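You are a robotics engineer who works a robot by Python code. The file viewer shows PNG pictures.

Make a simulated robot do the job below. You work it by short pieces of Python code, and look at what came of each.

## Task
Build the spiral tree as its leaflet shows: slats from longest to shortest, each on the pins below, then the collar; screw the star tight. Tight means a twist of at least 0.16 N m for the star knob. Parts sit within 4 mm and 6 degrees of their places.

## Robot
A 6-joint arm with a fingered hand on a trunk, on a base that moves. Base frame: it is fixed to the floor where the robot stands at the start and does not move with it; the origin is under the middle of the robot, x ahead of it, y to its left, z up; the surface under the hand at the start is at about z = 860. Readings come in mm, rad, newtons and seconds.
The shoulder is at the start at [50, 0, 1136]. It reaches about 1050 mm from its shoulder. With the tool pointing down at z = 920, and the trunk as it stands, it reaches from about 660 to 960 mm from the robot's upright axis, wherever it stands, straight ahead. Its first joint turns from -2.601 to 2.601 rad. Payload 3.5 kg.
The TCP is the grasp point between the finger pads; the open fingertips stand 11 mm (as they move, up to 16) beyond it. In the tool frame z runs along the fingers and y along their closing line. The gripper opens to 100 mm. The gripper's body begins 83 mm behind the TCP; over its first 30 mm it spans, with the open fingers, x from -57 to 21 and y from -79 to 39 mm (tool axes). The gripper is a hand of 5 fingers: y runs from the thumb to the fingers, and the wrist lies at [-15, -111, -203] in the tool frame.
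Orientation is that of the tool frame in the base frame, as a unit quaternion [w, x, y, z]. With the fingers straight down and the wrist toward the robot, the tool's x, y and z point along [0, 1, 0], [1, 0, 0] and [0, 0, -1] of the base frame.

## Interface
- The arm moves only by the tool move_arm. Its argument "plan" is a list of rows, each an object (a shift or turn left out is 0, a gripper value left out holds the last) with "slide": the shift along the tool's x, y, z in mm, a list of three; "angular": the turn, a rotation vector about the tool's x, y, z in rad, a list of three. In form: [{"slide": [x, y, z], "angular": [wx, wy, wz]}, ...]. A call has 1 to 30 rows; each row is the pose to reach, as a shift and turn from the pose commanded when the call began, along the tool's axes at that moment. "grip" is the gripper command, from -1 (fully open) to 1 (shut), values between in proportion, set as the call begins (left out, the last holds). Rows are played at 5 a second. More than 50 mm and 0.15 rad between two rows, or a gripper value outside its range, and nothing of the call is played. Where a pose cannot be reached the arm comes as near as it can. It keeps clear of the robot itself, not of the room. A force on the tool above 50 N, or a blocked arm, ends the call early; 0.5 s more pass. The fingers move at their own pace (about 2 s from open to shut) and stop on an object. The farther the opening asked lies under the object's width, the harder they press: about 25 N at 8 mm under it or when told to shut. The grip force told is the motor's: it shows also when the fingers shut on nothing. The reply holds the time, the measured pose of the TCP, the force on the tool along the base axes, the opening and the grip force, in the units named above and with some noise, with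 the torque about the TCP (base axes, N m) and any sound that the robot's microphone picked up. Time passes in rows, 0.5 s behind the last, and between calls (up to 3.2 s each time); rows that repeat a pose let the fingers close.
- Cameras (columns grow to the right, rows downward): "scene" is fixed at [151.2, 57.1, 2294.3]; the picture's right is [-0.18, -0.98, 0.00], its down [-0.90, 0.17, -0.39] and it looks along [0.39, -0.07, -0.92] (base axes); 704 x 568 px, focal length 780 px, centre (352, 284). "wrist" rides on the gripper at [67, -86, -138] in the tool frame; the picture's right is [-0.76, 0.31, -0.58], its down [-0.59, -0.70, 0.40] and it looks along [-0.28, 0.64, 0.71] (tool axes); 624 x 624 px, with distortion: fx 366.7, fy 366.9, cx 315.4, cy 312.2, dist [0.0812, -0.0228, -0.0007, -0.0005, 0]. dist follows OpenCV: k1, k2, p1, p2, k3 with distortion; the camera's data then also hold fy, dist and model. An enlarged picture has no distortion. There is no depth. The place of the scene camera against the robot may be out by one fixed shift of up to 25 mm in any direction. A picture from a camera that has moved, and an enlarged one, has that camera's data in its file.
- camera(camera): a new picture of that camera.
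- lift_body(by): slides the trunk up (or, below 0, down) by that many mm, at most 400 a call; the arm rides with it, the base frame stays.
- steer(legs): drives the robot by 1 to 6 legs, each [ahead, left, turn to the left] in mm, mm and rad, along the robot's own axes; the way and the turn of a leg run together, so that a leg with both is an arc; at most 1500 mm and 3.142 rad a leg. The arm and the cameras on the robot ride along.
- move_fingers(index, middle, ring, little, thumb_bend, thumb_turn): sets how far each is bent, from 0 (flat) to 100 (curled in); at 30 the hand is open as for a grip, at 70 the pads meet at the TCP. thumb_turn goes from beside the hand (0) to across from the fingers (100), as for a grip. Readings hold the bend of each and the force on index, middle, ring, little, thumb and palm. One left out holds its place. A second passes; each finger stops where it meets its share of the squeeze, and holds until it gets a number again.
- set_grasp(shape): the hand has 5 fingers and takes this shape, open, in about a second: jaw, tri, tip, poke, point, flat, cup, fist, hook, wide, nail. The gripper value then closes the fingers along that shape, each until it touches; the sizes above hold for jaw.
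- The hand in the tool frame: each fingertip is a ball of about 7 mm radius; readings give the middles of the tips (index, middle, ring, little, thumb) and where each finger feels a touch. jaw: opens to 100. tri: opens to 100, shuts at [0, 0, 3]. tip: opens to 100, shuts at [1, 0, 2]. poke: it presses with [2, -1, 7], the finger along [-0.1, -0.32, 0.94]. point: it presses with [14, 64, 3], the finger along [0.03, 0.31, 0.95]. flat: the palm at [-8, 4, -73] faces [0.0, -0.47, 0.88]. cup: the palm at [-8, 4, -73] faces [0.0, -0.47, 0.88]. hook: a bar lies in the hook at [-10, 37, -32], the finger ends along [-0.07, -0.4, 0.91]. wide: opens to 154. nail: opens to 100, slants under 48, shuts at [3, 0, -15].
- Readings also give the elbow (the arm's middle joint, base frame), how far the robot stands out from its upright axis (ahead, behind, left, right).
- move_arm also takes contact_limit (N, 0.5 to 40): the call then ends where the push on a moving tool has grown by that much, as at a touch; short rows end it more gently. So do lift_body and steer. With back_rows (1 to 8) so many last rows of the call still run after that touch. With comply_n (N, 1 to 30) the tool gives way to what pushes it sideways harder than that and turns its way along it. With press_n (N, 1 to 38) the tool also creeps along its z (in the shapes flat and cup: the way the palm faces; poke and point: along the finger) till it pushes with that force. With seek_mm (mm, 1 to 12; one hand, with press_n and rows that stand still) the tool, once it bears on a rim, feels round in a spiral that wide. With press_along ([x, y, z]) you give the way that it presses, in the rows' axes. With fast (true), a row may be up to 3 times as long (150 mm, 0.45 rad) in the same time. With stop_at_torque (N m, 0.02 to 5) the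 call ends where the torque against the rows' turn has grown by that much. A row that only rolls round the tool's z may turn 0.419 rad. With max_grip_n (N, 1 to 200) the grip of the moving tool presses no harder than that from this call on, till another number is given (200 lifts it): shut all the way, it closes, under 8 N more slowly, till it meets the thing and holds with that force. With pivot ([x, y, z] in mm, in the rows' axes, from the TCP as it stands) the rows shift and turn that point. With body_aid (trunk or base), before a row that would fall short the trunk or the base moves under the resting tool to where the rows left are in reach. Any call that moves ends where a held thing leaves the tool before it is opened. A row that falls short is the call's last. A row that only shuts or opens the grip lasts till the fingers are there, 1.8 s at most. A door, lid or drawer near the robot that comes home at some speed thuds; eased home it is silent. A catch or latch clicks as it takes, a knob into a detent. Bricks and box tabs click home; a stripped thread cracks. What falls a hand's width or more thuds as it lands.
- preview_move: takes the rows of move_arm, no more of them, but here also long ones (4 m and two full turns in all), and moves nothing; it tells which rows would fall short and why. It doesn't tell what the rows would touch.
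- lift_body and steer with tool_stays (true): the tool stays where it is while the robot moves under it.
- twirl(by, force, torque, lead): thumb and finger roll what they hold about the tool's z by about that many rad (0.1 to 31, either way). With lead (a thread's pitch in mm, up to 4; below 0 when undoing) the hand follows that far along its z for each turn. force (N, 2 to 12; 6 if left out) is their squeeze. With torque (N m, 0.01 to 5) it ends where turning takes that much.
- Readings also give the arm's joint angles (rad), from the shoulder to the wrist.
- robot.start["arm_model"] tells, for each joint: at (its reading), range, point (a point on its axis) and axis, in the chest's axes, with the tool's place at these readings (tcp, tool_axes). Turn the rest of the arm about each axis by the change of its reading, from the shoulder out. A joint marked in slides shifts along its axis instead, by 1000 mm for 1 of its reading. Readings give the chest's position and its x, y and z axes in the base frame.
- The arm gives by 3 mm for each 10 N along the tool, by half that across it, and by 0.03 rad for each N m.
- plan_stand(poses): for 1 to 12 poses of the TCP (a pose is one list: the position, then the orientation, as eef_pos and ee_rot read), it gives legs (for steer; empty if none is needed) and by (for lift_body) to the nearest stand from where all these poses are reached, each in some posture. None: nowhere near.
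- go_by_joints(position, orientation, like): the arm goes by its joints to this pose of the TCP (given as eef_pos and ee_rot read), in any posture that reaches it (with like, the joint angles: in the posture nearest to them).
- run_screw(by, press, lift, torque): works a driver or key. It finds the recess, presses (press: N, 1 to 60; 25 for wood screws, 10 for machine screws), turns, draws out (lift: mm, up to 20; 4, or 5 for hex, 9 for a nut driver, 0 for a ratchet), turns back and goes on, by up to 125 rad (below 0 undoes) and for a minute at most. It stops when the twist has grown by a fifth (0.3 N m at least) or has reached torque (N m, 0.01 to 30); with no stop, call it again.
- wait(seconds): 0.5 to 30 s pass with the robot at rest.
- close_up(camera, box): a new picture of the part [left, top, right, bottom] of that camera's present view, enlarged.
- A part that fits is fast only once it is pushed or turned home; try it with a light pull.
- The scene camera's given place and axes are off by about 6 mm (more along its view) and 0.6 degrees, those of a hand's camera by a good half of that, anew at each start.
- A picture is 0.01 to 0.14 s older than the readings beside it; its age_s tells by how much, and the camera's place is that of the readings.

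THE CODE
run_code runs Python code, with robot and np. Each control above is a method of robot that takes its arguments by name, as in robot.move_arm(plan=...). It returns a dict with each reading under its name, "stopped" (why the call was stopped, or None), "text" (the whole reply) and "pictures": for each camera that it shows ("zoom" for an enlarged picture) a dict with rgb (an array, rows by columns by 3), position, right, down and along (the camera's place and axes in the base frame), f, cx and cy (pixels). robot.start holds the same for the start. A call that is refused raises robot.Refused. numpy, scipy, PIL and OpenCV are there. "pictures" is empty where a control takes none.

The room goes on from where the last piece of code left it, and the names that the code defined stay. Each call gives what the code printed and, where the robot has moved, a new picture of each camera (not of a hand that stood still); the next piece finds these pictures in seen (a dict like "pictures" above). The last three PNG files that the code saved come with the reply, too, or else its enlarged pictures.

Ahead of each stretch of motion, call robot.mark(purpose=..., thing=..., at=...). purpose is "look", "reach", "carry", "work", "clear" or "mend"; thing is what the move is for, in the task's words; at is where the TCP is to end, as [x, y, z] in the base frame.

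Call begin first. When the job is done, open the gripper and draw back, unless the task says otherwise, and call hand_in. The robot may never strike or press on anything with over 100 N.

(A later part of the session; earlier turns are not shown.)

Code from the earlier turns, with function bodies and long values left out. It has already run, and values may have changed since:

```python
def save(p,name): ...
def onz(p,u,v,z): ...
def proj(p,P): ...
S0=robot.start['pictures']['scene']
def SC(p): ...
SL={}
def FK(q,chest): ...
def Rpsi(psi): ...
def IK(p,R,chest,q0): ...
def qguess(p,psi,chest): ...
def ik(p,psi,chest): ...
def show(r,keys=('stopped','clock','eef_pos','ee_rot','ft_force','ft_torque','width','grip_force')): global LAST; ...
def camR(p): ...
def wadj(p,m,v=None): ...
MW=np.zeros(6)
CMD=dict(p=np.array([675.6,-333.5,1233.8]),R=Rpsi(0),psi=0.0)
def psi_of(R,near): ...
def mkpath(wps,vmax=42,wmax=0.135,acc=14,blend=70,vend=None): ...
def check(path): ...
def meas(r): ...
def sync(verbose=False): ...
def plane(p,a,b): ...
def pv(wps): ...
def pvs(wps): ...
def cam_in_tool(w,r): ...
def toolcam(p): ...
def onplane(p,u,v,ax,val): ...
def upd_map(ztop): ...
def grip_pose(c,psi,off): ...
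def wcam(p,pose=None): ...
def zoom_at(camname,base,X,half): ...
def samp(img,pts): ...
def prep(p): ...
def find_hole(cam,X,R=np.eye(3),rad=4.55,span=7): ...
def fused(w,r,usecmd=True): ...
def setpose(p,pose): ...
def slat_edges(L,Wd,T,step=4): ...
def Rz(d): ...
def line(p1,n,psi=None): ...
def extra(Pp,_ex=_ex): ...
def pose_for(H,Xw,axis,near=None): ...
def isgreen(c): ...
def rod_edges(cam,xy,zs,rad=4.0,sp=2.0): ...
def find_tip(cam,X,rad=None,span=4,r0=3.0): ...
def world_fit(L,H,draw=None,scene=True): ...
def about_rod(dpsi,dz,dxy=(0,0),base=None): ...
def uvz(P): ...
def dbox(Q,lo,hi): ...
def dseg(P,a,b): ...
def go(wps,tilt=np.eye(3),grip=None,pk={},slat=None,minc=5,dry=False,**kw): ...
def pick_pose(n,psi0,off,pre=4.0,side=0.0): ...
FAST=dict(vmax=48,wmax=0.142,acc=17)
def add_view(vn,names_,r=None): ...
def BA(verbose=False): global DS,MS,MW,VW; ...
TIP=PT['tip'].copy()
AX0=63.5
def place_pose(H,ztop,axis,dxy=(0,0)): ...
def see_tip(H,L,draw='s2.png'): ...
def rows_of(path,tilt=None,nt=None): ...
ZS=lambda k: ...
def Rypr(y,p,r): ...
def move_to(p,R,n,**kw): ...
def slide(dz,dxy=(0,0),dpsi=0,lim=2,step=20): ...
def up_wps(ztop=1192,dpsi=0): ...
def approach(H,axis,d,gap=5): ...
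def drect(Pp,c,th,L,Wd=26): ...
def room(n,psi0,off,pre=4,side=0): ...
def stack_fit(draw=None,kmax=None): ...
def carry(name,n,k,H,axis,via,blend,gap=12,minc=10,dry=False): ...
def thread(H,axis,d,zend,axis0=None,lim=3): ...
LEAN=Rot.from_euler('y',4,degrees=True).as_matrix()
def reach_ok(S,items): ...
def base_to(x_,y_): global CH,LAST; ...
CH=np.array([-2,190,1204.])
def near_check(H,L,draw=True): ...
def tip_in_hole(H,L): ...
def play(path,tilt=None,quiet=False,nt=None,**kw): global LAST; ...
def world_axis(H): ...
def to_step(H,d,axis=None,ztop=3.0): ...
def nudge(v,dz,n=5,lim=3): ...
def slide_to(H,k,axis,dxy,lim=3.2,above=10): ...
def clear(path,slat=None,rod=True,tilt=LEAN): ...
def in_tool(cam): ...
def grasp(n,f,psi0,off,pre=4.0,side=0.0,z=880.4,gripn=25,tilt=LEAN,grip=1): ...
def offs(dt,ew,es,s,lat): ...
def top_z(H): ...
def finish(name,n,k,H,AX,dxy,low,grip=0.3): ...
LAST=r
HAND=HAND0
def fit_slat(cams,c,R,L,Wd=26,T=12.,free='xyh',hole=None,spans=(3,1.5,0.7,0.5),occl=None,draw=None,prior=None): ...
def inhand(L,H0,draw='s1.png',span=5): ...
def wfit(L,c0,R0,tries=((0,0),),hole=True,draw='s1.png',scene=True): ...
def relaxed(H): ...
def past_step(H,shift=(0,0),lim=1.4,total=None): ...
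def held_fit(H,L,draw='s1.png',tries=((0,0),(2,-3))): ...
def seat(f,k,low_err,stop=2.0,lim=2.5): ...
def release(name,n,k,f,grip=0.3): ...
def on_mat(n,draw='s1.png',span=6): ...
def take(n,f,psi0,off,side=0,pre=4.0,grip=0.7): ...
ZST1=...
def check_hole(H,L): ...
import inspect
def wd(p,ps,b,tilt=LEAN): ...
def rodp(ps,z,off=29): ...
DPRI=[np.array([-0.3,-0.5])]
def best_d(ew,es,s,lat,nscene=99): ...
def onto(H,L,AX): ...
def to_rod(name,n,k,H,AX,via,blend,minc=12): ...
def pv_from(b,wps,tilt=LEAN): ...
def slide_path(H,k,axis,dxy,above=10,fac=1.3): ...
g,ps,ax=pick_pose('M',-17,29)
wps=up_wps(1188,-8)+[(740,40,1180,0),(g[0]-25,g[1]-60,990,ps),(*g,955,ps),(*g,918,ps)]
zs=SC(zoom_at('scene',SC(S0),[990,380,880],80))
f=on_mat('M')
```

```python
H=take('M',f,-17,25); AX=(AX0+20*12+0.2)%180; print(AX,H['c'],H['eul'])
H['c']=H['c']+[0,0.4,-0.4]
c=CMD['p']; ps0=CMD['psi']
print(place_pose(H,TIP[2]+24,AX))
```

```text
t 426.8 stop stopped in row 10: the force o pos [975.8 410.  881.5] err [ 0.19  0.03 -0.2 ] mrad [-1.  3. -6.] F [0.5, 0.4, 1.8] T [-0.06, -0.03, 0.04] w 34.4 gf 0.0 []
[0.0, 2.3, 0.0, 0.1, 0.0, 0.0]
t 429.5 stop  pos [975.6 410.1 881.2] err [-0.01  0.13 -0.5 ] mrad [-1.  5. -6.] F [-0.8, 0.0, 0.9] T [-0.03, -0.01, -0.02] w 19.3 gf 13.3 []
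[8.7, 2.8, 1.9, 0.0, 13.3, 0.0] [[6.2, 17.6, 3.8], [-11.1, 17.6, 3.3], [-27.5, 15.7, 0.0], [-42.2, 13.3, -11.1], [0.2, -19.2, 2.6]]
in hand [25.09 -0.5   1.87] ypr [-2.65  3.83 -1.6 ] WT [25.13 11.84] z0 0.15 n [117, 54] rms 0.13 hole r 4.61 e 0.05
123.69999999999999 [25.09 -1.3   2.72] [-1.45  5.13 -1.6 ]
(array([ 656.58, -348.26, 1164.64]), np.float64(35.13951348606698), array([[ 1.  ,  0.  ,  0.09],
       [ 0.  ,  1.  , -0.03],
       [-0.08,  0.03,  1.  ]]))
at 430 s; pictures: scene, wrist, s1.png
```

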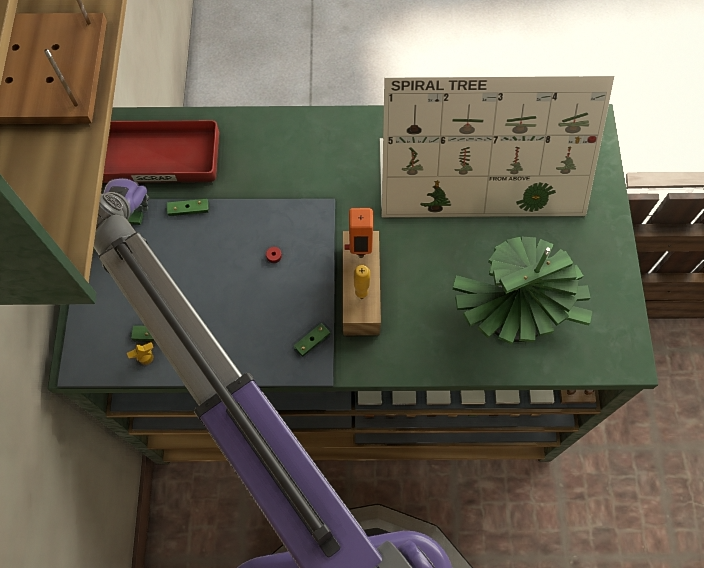

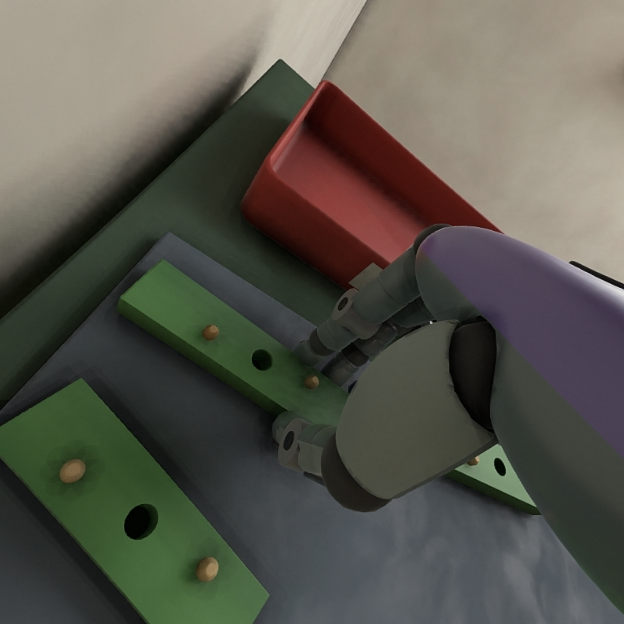

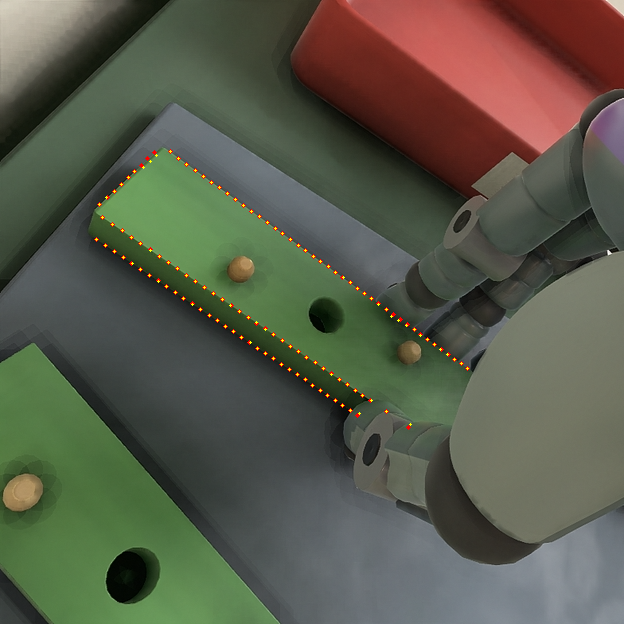

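```python
AX=-56.3
for z,ps in ((1207,-140),(1207,-145),(1165,-145),(1140,-148),(1069,-148),(1069,-152)):
    print(z,ps,pv_from(CH,[(800,200,1000,-40),(700,-100,1190,-100),(*rodp(ps,z,25),ps)]))
via=[(c[0]-2,c[1]-2,940,ps0),(c[0]-90,c[1]-150,1000,ps0-25),(730,20,1190,-85)]
p=carry('thirteenth slat','M',12,H,AX,via,[30,70,90],dry=True); print(p[-1])
```

```text
1207 -140 every row is in reach
1207 -145 would fall short: row 3 (row 3: joint 5 at its end (1 is at the shoulder); short by 48.0 mm and 0.175 rad; no 
1165 -145 every row is in reach
1140 -148 every row is in reach
1069 -148 every row is in reach
1069 -152 every row is in reach
26 {'cab': (32, 8, 19), 'wall': (51, 0, 70), 'rod': (44, 22, 57)}
would fall short: row 23, 24 (row 23: joint 5 at its end (1 is at the shoulder); short by 29.0 mm and 0.105 rad; another posture of the arm reaches the last pose; with body_aid the robot looks for a place from which the rows are in reach)
[ 626.19 -307.89 1164.64 -144.86]
at 430 s; pictures: scene, wrist
```

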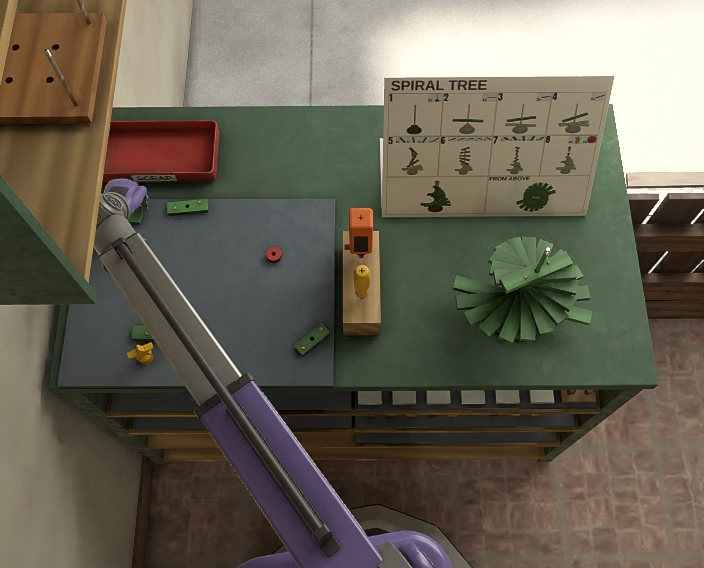

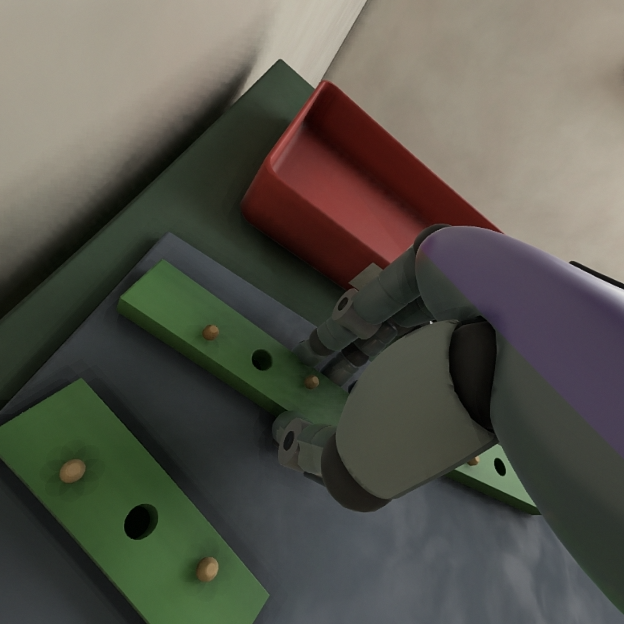

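```python
AXh=-45; DPRI[0]=np.array([0.,0.])
H=to_rod('thirteenth slat','M',12,H,AXh,via,[30,70,90]); print(top_z(H),H['off'],H['eul'])
```

```text
25 {'cab': (33, 8, 19), 'wall': (51, 0, 70), 'rod': (45, 21, 55)}
t 435.7 stop  pos [ 623.2 -311.1 1164.7] err [0.65 0.17 0.06] mrad [-3.  2. -2.] F [-0.3, -0.3, 0.3] T [-0.02, -0.02, -0.02] w 18.6 gf 10.6 []
[8.1, 2.2, 1.7, 0.0, 11.8, 0.0] [[6.2, 17.6, 3.8], [-11.9, 16.9, 3.9], [-27.5, 15.7, 0.0], [-42.2, 13.3, -11.1], [0.2, -19.2, 2.6]]
in hand [25.79 -0.08  3.03] ypr [-3.55  5.95 -1.59] WT [25.17 11.86] z0 0.30 n [112, 52] rms 0.15 hole r 4.77 e 0.08
hole-rod: commanded frame [ 0.1 -0.9] side by wrist 1.39 (rod -0.54) | scene [-0.55 -1.19] side 0.83 [44] heading -46.38 [-47.06   1.19   0.49] s [ 0.44 -0.9 ]
d [0.22 0.52] true offset [-0.13 -1.42]
t 437.8 stop  pos [ 623.7 -308.6 1144.6] err [1.66 1.93 0.69] mrad [-4. -1. -2.] F [-0.5, -0.4, -1.0] T [0.0, -0.05, -0.03] w 18.6 gf 10.6 []
[8.0, 2.0, 1.7, 0.1, 11.9, 0.0]
in hand [25.64 -0.23  2.79] ypr [-3.34  5.5  -1.49] WT [25.14 11.85] z0 0.29 n [114, 54] rms 0.15 hole r 4.59 e 0.05
tip seen [-0.36 -0.04] side -0.15 rod -0.22 top-tip [0.55 0.78 3.22] bottom-tip [ 0.63  0.81 -8.78] ypr [-44.8   -0.16   0.37] scene top-rod [0.08 0.83] [46] s [ 0.51 -0.86]
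top at 3.2 offset [0.41 0.75]
3.222463815986657 [0.41 0.75] [-3.34  5.5  -1.49]
at 438 s; pictures: scene, wrist, s1.png
```

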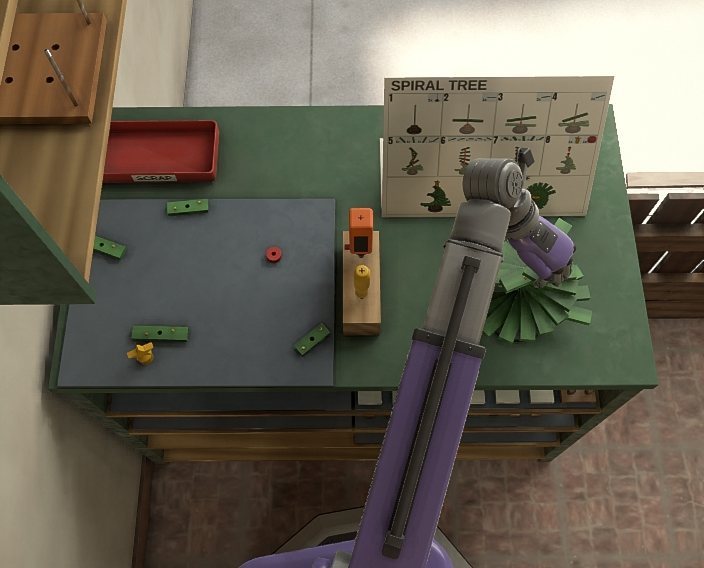

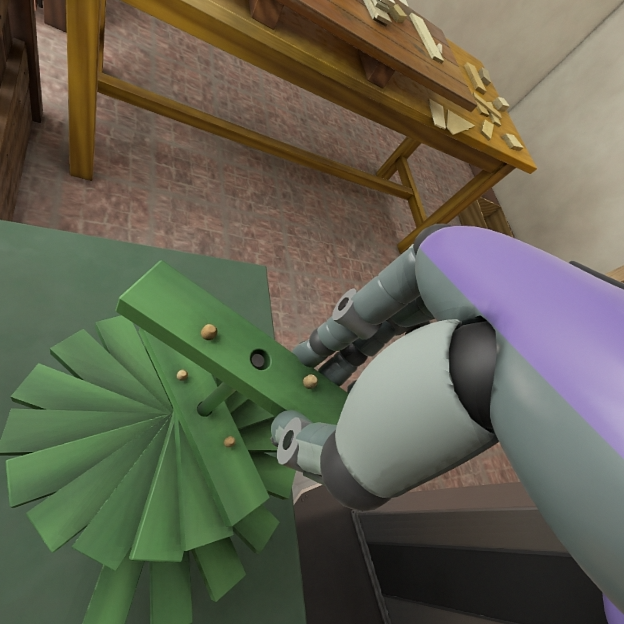

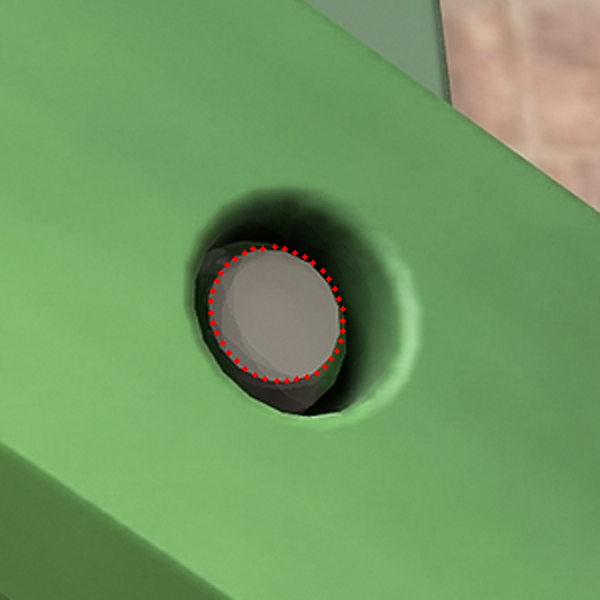

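```python
r=past_step(H,-0.9*H['off']); print(r['stopped'],r['finger forces'])
H=check_hole(H,118); print(H['eul'])
p=slide_path(H,12,AX,-0.8*H['off'],fac=1.0); print(p); print(robot.preview_move(plan=rows_of(p)[0])['text'].split('\n')[0])
```

```text
t 439.9 stop  pos [ 622.1 -310.8 1138.7] err [ 0.43  0.41 -0.38] mrad [-5.  3. -2.] F [0.6, 0.4, 0.1] T [-0.01, 0.04, -0.02] w 18.6 gf 11.1 []
None [8.1, 1.8, 1.6, 0.0, 11.7, 0.1]
in hand [25.58 -0.31  2.37] ypr [-3.22  4.57 -1.33] WT [25.12 11.83] z0 0.29 n [112, 54] rms 0.14 hole r 4.78 e 0.08
tip seen [-0.36  0.44] side -0.56 rod -0.80 top-tip [ 0.15 -0.26 -1.18] bottom-tip [  0.39  -0.34 -13.18] ypr [-44.71  -1.09   0.53] scene top-rod [-0.08 -0.37] [48] s [ 0.5  -0.86]
top at -1.2 offset [ 0.2  -0.38]
[-3.22  4.57 -1.33]
[[ 621.67 -310.96 1137.58 -131.75]
 [ 621.73 -310.65 1135.08 -132.22]
 [ 622.7  -309.62 1118.48 -135.34]
 [ 623.97 -308.42 1097.88 -139.2 ]
 [ 625.32 -307.3  1077.28 -143.06]]
every row is in reach
at 440 s; pictures: scene, wrist, s1.png
```

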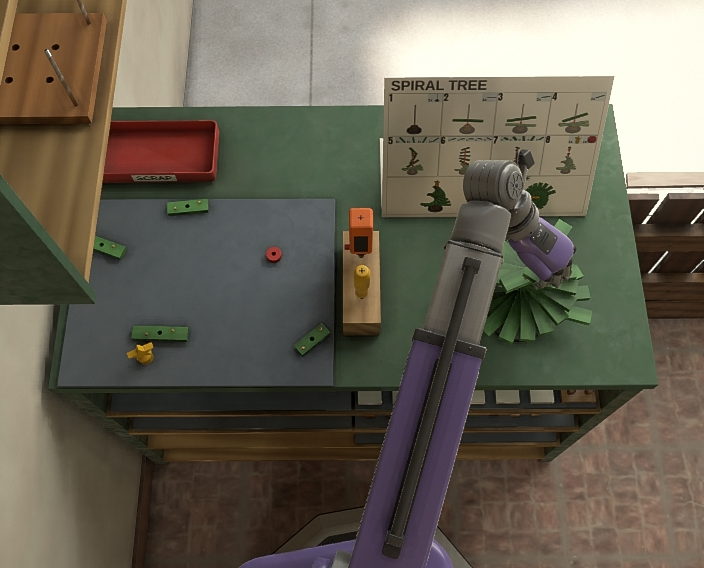

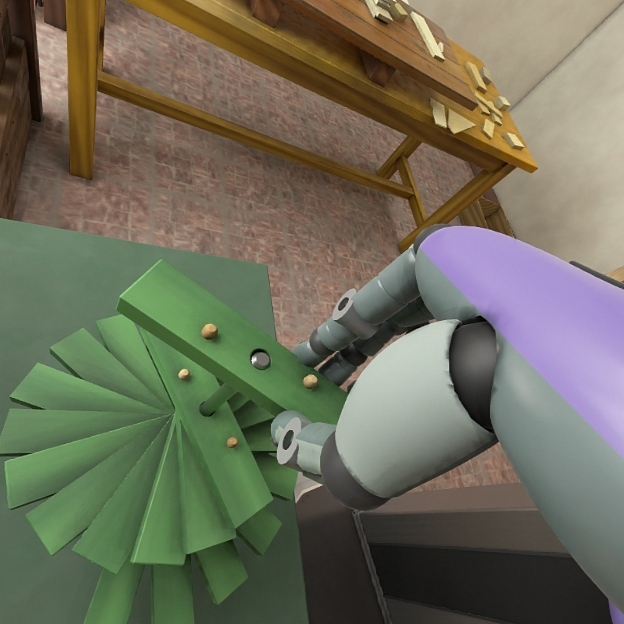

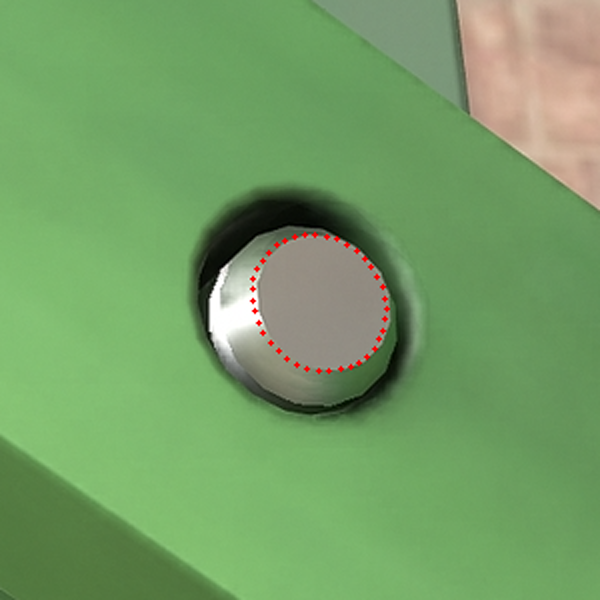

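```python
r=play(p,contact_limit=3.2); print(r['finger forces'])
f=held_fit(H,118,draw=None)
assert not r['stopped'] and abs(f['eul'][1])<3
r=seat(f,12,0.3); print(r['finger forces'])
f=held_fit(H,118,draw=None,tries=((0,0),(2,-2))); print(f['c'][2]-ZS(12), (f['head']-AX0-240+90)%180-90)
assert f['c'][2]-ZS(12)<3.8
f2=release('thirteenth slat','M',12,f,0.3); save(f2['zf'],'s1.png')
```

```text
t 443.1 stop  pos [ 624.7 -307.2 1075.7] err [-0.62  0.1  -1.58] mrad [-1.  5.  2.] F [0.7, 1.0, 0.5] T [0.02, 0.05, 0.04] w 18.6 gf 11.0 []
[7.4, 1.5, 2.2, 0.0, 12.2, 0.0]
wrist [  -0.28    0.32 1077.25] [-56.51  -1.39  -0.14] [111, 59] 0.14 scene: [-0.44  0.67] -56.63 [55]
d [-0.12  0.05] true offset [-0.16  0.27]
heading error -0.1, lower 0.3
t 444.7 stop  pos [ 625.9 -307.8 1069.6] err [ 0.48 -0.27  0.07] mrad [1. 4. 1.] F [1.1, -0.3, -0.1] T [-0.01, 0.02, 0.03] w 18.8 gf 11.9 []
[8.1, 1.4, 2.6, 0.1, 12.5, 0.1]
wrist [  -0.25   -0.37 1068.99] [-56.79  -0.25   0.17] [111, 59] 0.16 scene: [-0.14 -0.57] -55.58 [46]
d [-0.18  0.33] true offset [-0.06 -0.7 ]
1.491673367790554 -0.2871805792975124
t 447.0 stop  pos [ 626.2 -306.5 1071.7] err [0.78 1.03 0.37] mrad [1. 4. 1.] F [0.3, -0.5, 0.2] T [0.0, 0.01, -0.04] w 32.4 gf 0.1 []
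wrist [  -0.34    0.3  1066.83] [-55.64   1.52  -1.42] [123, 71] 0.11 scene: [-0.25  0.23] -54.59 [55]
seat error z -0.7 heading 0.9
at 447 s; pictures: scene, wrist, s1.png
```

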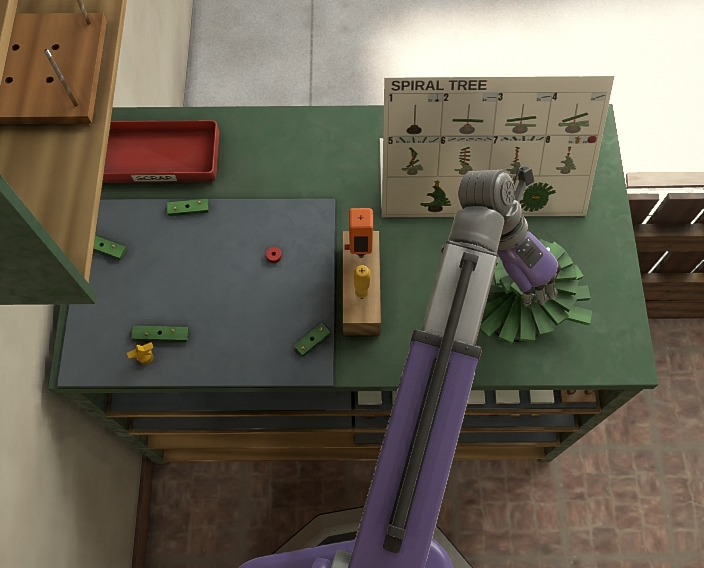

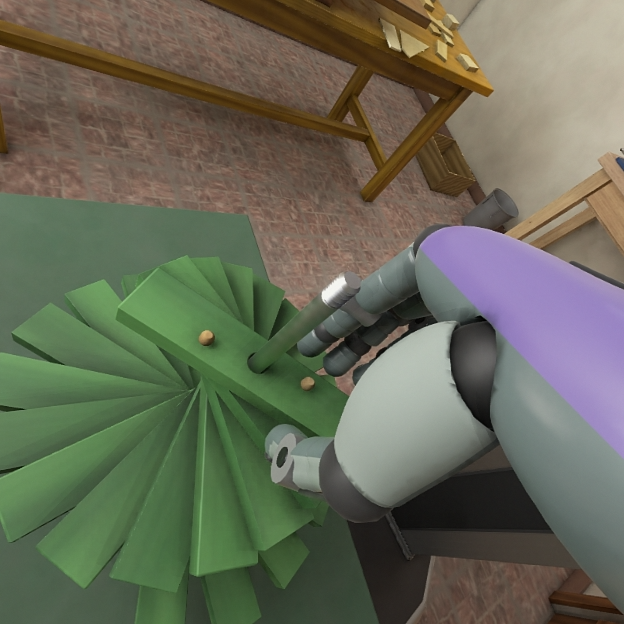

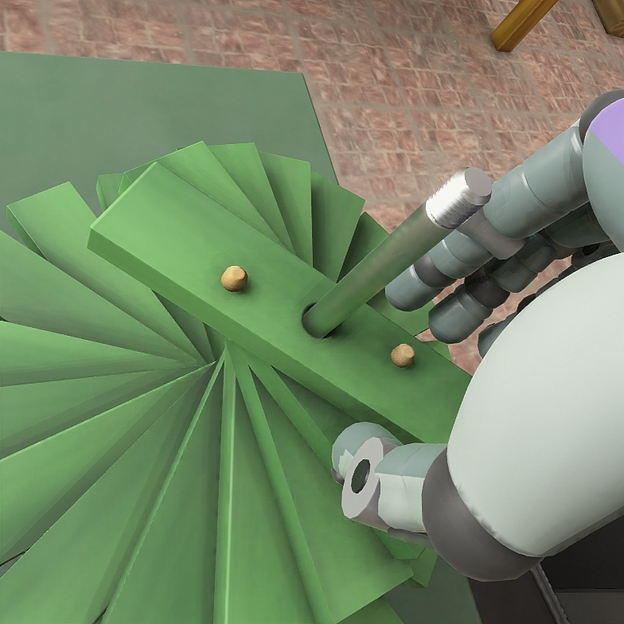

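```python
for off in (20,22,26,32,34): print(off,room('N',-12,off))
zs=SC(zoom_at('scene',SC(S0),[680,385,900],50)); save(zs,'s1.png'); save(ZST1,'s2.png'); print(ZST1['position'])
```

```text
20 (array([705.5, 339.1]), np.float64(-7.8), {}, {'star': (11, 0, 6)})
22 (array([705.1, 337.1]), np.float64(-7.8), {}, {'star': (13, 0, 6)})
26 (array([704.2, 333.2]), np.float64(-7.8), {}, {'star': (17, 0, 6)})
32 (array([703. , 327.3]), np.float64(-7.8), {}, {'star': (23, 0, 6)})
34 (array([702.6, 325.3]), np.float64(-7.8), {}, {'star': (25, 0, 6)})
[ 872.41  403.11 1056.79]
at 447 s; pictures: s1.png, s2.png
```

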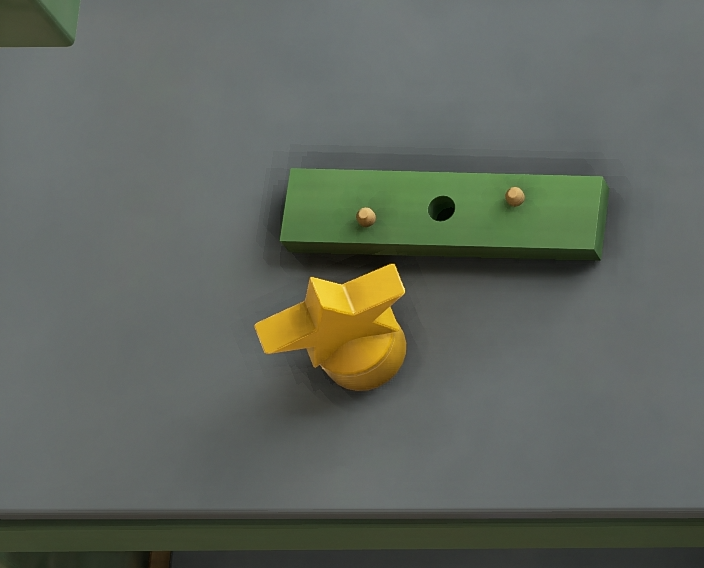

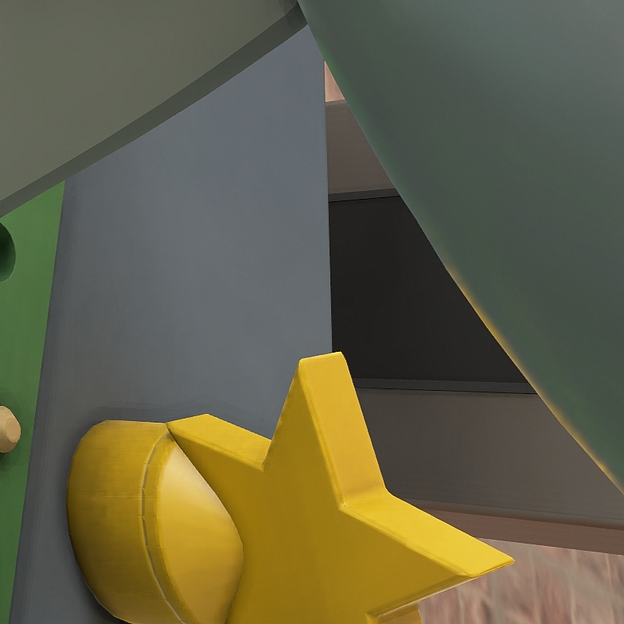

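```python
g,ps,ax=pick_pose('N',-12,22)
wps=up_wps(1180,14)+[(690,40,1170,-55),(g[0]+5,g[1]-50,1005,ps-4),(*g,965,ps),(*g,918,ps)]
p=go(wps,tilt=LEAN,pk=dict(blend=[15,40,100,60,25],**FAST),dry=True)
robot.mark(purpose='reach',thing='fourteenth slat',at=[float(g[0]),float(g[1]),880.4])
r=go(wps,tilt=LEAN,pk=dict(blend=[15,40,100,60,25],**FAST),minc=8)
f=on_mat('N'); print(f['ok'],LAST['fingertips'])
```

```text
23 rows; clearance {'star': (17, 22, 5), 'rod': (18, 0, 11)}
would fall short: row 12, 13, 14, 15, 16, 17, 18, 19, 20, 21, 22, 23 (row 12: joint 3 at its end (1 is at the shoulder); short by 28.0 mm and 0.105 rad; another posture of the arm reaches the last pose; with body_aid the robot looks for a place from which the rows are in reach)
23 rows; clearance {'star': (17, 22, 5), 'rod': (18, 0, 11)}
Traceback (most recent call last):
  File "code140", line 5, in <module>
    r=go(wps,tilt=LEAN,pk=dict(blend=[15,40,100,60,25],**FAST),minc=8)
  File "code37", line 35, in go
    if not t.startswith('every'): raise RuntimeError(t)
                                  ^^^^^^^^^^^^^^^^^^^^^
RuntimeError: would fall short: row 12, 13, 14, 15, 16, 17, 18, 19, 20, 21, 22, 23 (row 12: joint 3 at its end (1 is at the shoulder); short by 28.0 mm and 0.105 rad; another posture of the arm reaches the last pose; with body_aid the robot looks for a place from which the rows are in reach)
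at 447 s; pictures: scene, wrist
```

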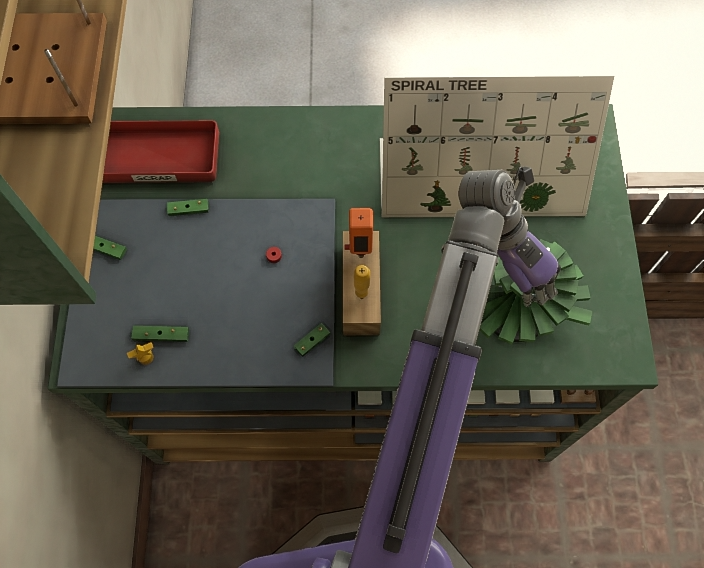

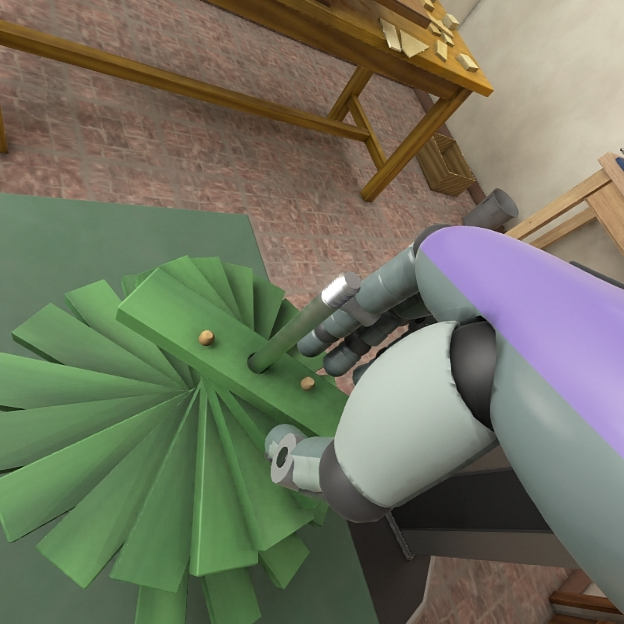

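```python
wps=up_wps(1180,14)+[(735,40,1170,-62),(g[0]+25,g[1]-45,1005,ps-8),(*g,965,ps),(*g,918,ps)]
r=go(wps,tilt=LEAN,pk=dict(blend=[15,40,100,60,25],**FAST),minc=8)
f=on_mat('N'); print(f['ok'],LAST['fingertips'])
```

```text
22 rows; clearance {'cab': (58, 17, 19), 'star': (17, 21, 5), 'rod': (18, 0, 11)}
t 452.4 stop  pos [704.7 337.1 918.8] err [-0.36  0.    0.8 ] mrad [-3.  1.  1.] F [0.4, 0.5, 0.2] T [-0.01, -0.01, -0.01] w 32.4 gf 0.0 []
N moved [-0.74  0.35] -0.01 hole r 4.60 e 0.02 [116, 69] rms 0.15 W 25.96
True [[6.4, 25.4, 4.7], [-10.8, 23.7, 3.7], [-27.7, 24.8, -0.1], [-42.0, 27.0, -11.1], [0.2, -26.8, 2.8]]
at 452 s; pictures: scene, wrist, s1.png
```

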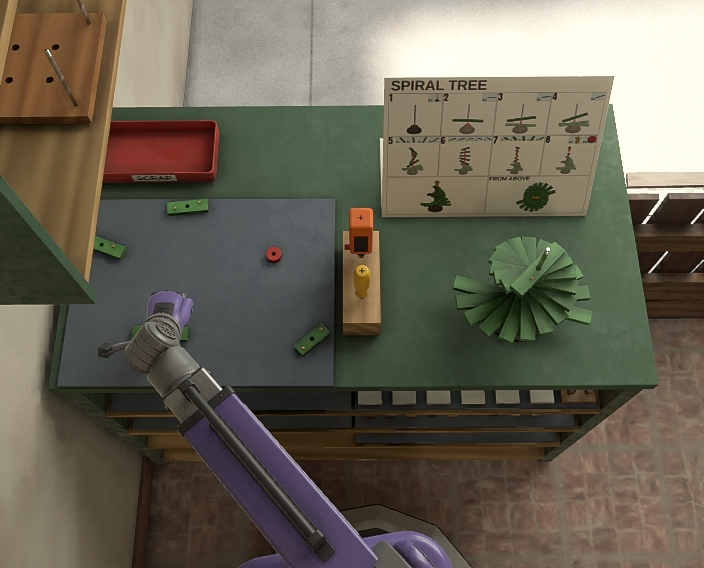

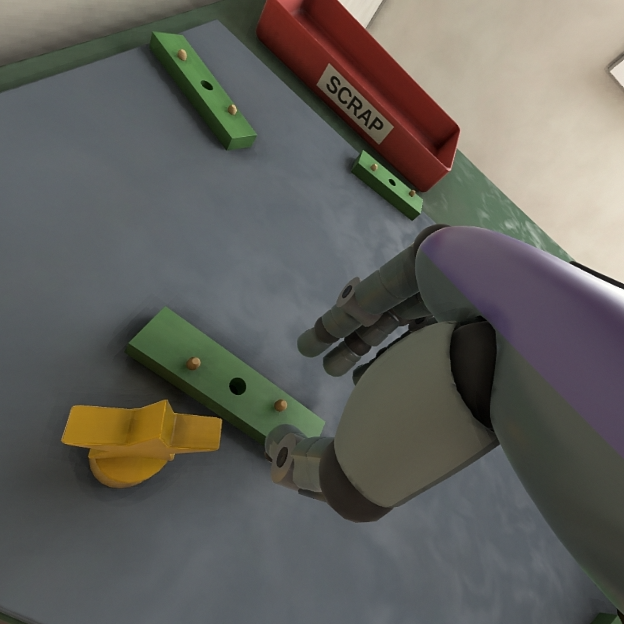

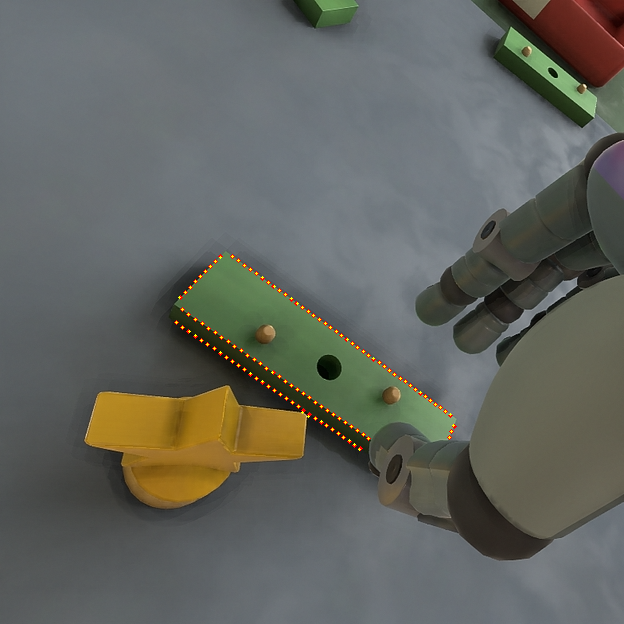

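```python
pose=(CMD['p'].copy(),CMD['R'].copy())
ZST2=wadj(setpose(robot.close_up(camera='wrist',box=[50,350,240,540])['pictures']['zoom'],pose),MW); save(ZST2,'s1.png')
ZSTs=zs
```

```text
at 452 s; pictures: s1.png
```

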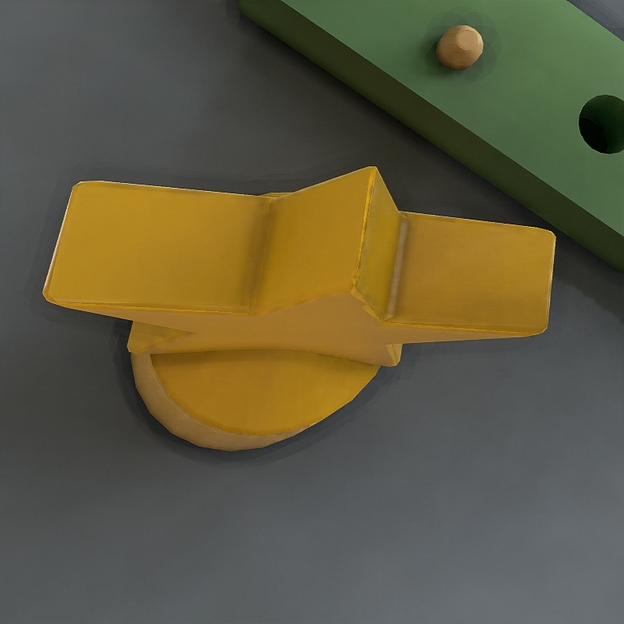

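```python
from scipy.optimize import least_squares
def star_pts(q):
    x,y,zc,th,Ro,Ri,T=q; a=np.array([np.cos(np.radians(th)),np.sin(np.radians(th)),0]); n=np.array([a[1],-a[0],0]); out={}
    for i in range(10):
        r_=Ro if i%2==0 else Ri; an=np.radians(36*i)
        for s_ in (1,-1): out[(i,s_)]=np.array([x,y,zc])+r_*np.sin(an)*a+[0,0,r_*np.cos(an)]+s_*T/2*n
    return out   # i: 0 top, 2 arm on +a side, 4 leg, 6 leg -a, 8 arm -a ; s=+1 is the +x face
obsS=[(ZST2,(2,1),76,180),(ZST2,(2,-1),42,298),(ZST2,(8,1),556,231),(ZST2,(8,-1),547,333),(ZST2,(0,1),375,165),(ZST2,(0,-1),354,292),(ZST2,(1,1),272,197),(ZST2,(1,-1),254,310),(ZST2,(9,1),404,211),(ZST2,(9,-1),388,322),(ZST2,(4,-1),128,353),(ZST2,(6,-1),397,366),
 (ZSTs,(2,1),254,325),(ZSTs,(2,-1),266,354),(ZSTs,(8,1),394,263),(ZSTs,(8,-1),405,292),(ZSTs,(0,1),311,277),(ZSTs,(0,-1),323,307),(ZSTs,(9,1),343,284),(ZSTs,(9,-1),355,314),(ZSTs,(4,-1),316,367),(ZSTs,(6,-1),397,331),
 (ZST1,(8,1),301,358),(ZST1,(8,-1),342,351),(ZST1,(6,1),166,424),(ZST1,(6,-1),208,413),(ZST1,(9,1),343,506),(ZST1,(9,-1),386,488),(ZST1,(7,1),264,469)]
def resS(q):
    P_=star_pts(q); return np.concatenate([(proj(p,P_[k])-[u,v])*np.linalg.norm(P_[k]-p['position'])/p['f'] for p,k,u,v in obsS])
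sol=least_squares(resS,[668,394,912,103,28,13,12]); QS=sol.x; print(QS,np.sqrt(np.mean(sol.fun**2))); print(sol.fun.reshape(-1,2).round(1).tolist())
P_=star_pts(QS); print(P_[(8,1)],P_[(8,-1)],P_[(0,1)],P_[(4,1)])
from PIL import Image,ImageDraw
for nm,pic in (('s1.png',ZST2),('s2.png',ZST1),('s3.png',ZSTs)):
    im=Image.fromarray(pic['rgb']); d_=ImageDraw.Draw(im)
    for X in P_.values():
        u,v=proj(pic,X); d_.ellipse([u-2,v-2,u+2,v+2],fill='red')
    for z_,r_,col in ((869.2,14,'blue'),(881.2,14,'cyan')):
        for an in np.arange(0,360,10):
            u,v=proj(pic,[QS[0]+r_*np.cos(np.radians(an)),QS[1]+r_*np.sin(np.radians(an)),z_]); d_.ellipse([u-1,v-1,u+1,v+1],fill=col)
    im.save(nm)
```

```text
[667.49 390.9  907.68 106.49  24.73  10.04  11.34] 0.8523089795097779
[[0.4, 0.1], [0.5, 0.4], [-0.9, -0.8], [-0.8, -0.7], [-0.4, -0.4], [-0.2, -1.0], [0.4, 0.1], [-0.1, 0.2], [-1.4, -0.3], [-1.4, -0.5], [0.2, -0.2], [-0.2, -0.6], [-0.2, 0.2], [-0.2, 0.5], [-1.6, 0.4], [-1.1, 0.6], [-1.0, 0.4], [-0.9, 0.4], [-1.6, 0.9], [-1.6, 0.8], [-0.9, 0.7], [-0.3, 0.2], [-0.4, -0.8], [0.2, -1.3], [0.4, -1.7], [0.9, -1.6], [-0.5, -1.9], [-0.2, -1.2], [0.4, -1.8]]
[679.6  369.95 915.32] [668.73 366.73 915.32] [672.93 392.51 932.41] [668.8  406.45 887.67]
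at 452 s; pictures: s1.png, s2.png, s3.png
```

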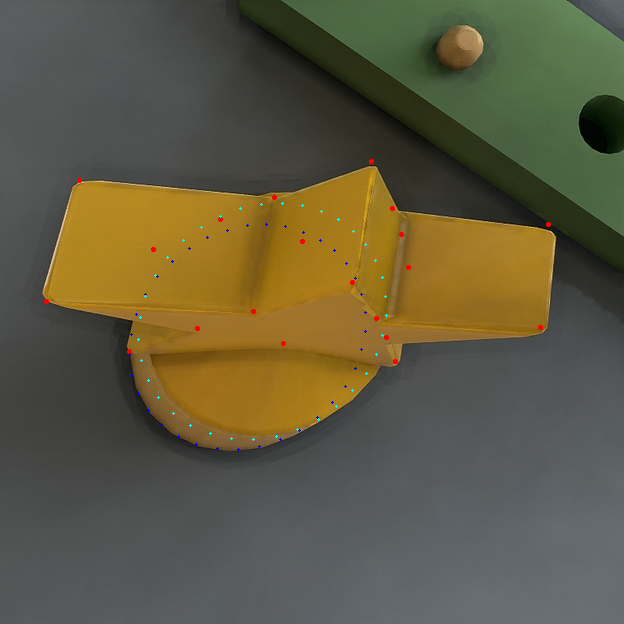

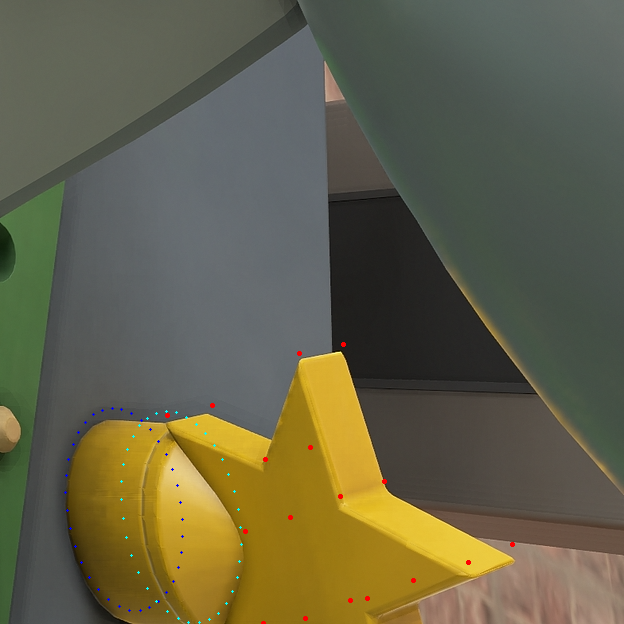

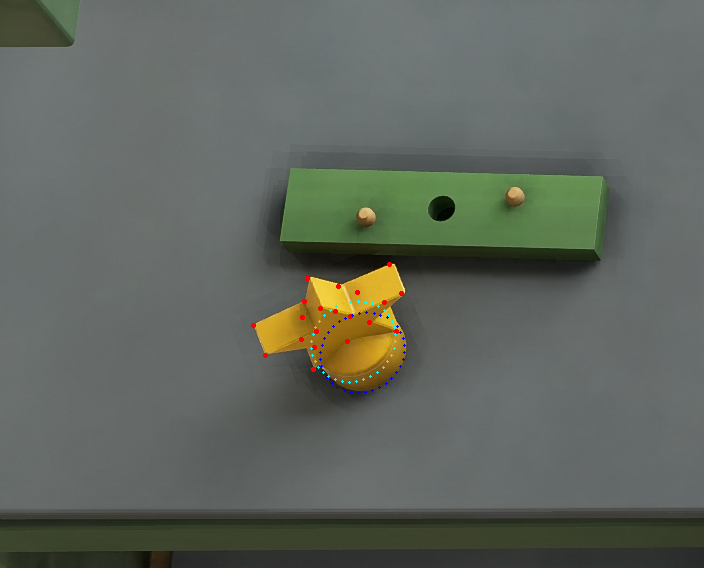

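```python
STAR=np.array([667.5,390.7])
H=take('N',f,-12,22); AX=(AX0+20*13+0.4)%180-180; print(AX,H['c'],H['eul'])
H['c']=H['c']+[0,0.6,-0.3]
c=CMD['p']; ps0=CMD['psi']
via=[(c[0]+2,c[1]-1,960,ps0),(c[0]+28,c[1]-60,1015,ps0-12),(735,20,1190,-70)]
p=carry('fourteenth slat','N',13,H,AX,via,[30,60,90],dry=True); print(p[-1])
```

```text
t 455.4 stop stopped in row 10: the force o pos [705.7 337.4 881.9] err [ 1.39 -0.05  0.54] mrad [-4.  2.  2.] F [-0.3, 0.2, -0.3] T [0.0, 0.01, -0.01] w 32.9 gf 0.1 []
[0.0, 0.2, 0.0, 0.0, 0.0, 0.1]
t 458.2 stop  pos [705.8 337.4 882. ] err [ 1.49 -0.05  0.64] mrad [-0.  3.  0.] F [0.0, -0.7, 0.3] T [0.02, -0.07, 0.0] w 19.1 gf 16.0 []
[9.6, 3.6, 2.4, 0.1, 15.7, 0.0] [[6.8, 15.8, 4.1], [-10.9, 15.5, 2.8], [-28.4, 14.6, -0.9], [-43.6, 14.2, -10.8], [-0.1, -20.3, 2.7]]
in hand [21.93 -0.53  1.5 ] ypr [-3.7   3.75  0.65] WT [25.9 11.9] z0 0.09 n [94, 48] rms 0.05 hole r 4.57 e 0.02
-36.10000000000002 [21.93 -1.33  2.35] [-2.5   5.05  0.65]
23 {'cab': (54, 5, 19), 'star': (2, 0, 55), 'rod': (46, 19, 53)}
every row is in reach
[ 622.68 -316.39 1164.73 -123.61]
at 458 s; pictures: scene, wrist, s1.png
```

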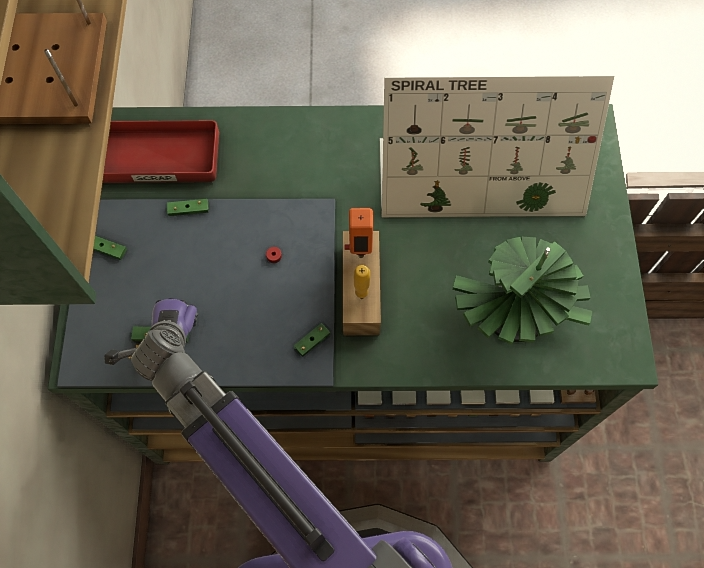

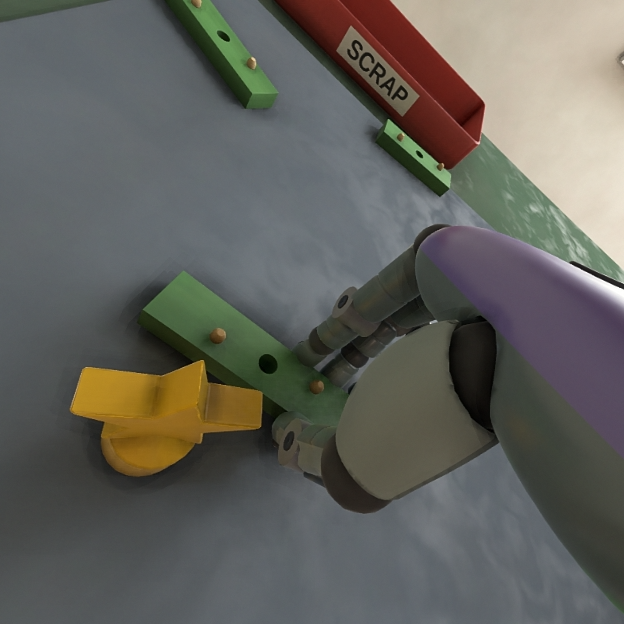

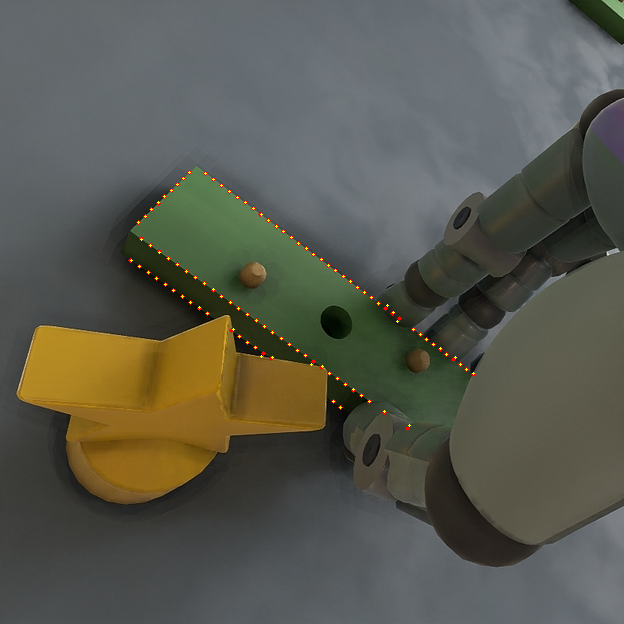

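```python
pose=(CMD['p'].copy(),CMD['R'].copy())
ZST3=wadj(setpose(robot.close_up(camera='wrist',box=[55,310,275,530])['pictures']['zoom'],pose),MW)
DPRI[0]=np.array([-0.2,0.3])
H=to_rod('fourteenth slat','N',13,H,AX,via,[30,60,90],minc=1); print(top_z(H),H['off'],H['eul'])
```

```text
23 {'cab': (54, 5, 19), 'star': (2, 0, 55), 'rod': (46, 19, 53)}
t 464.0 stop  pos [ 623.3 -316.6 1164.3] err [ 0.62 -0.21 -0.43] mrad [ 2. -3.  2.] F [0.0, 0.3, -1.3] T [-0.01, 0.03, 0.01] w 18.4 gf 11.0 []
[8.0, 0.9, 1.9, 0.0, 10.7, 0.1] [[6.0, 15.6, 4.1], [-10.7, 16.1, 3.9], [-27.8, 13.8, 0.8], [-43.6, 14.2, -10.8], [-0.5, -21.1, 2.7]]
in hand [22.37 -1.7   2.12] ypr [-3.65  4.83 -0.43] WT [25.84 11.9 ] z0 0.22 n [100, 50] rms 0.00 hole r 4.61 e 0.05
hole-rod: commanded frame [1.   0.76] side by wrist 0.56 (rod -0.61) | scene [0.73 0.97] side -0.37 [36] heading -37.28 [-37.24   0.08  -0.69] s [ 0.58 -0.82]
d [-0.25  0.32] true offset [1.25 0.44]
t 465.9 stop stopped in row 7: the force on pos [ 621.7 -317.5 1151.9] err [ 0.48 -0.27 -0.51] mrad [ 2.  4. -3.] F [-0.8, -1.0, -0.2] T [0.01, 0.03, 0.01] w 18.7 gf 17.0 []
[10.7, 2.5, 2.3, 0.1, 15.3, 0.0]
Traceback (most recent call last):
  File "code145", line 4, in <module>
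    H=to_rod('fourteenth slat','N',13,H,AX,via,[30,60,90],minc=1); print(top_z(H),H['off'],H['eul'])
  File "code115", line 14, in to_rod
    carry(name,n,k,H,AX,via,blend,minc=minc); return onto(H,SL[n]['L'],AX)
                                                     ~~~~^^^^^^^^^^^^^^^^^
  File "code115", line 11, in onto
    r=to_step(H,d,AX); print(r['finger forces']); assert not r['stopped']
                                                         ^^^^^^^^^^^^^^^^
AssertionError
at 466 s; pictures: scene, wrist, 1261_zoom.png, 1262_zoom.png, 1263_zoom.png
```

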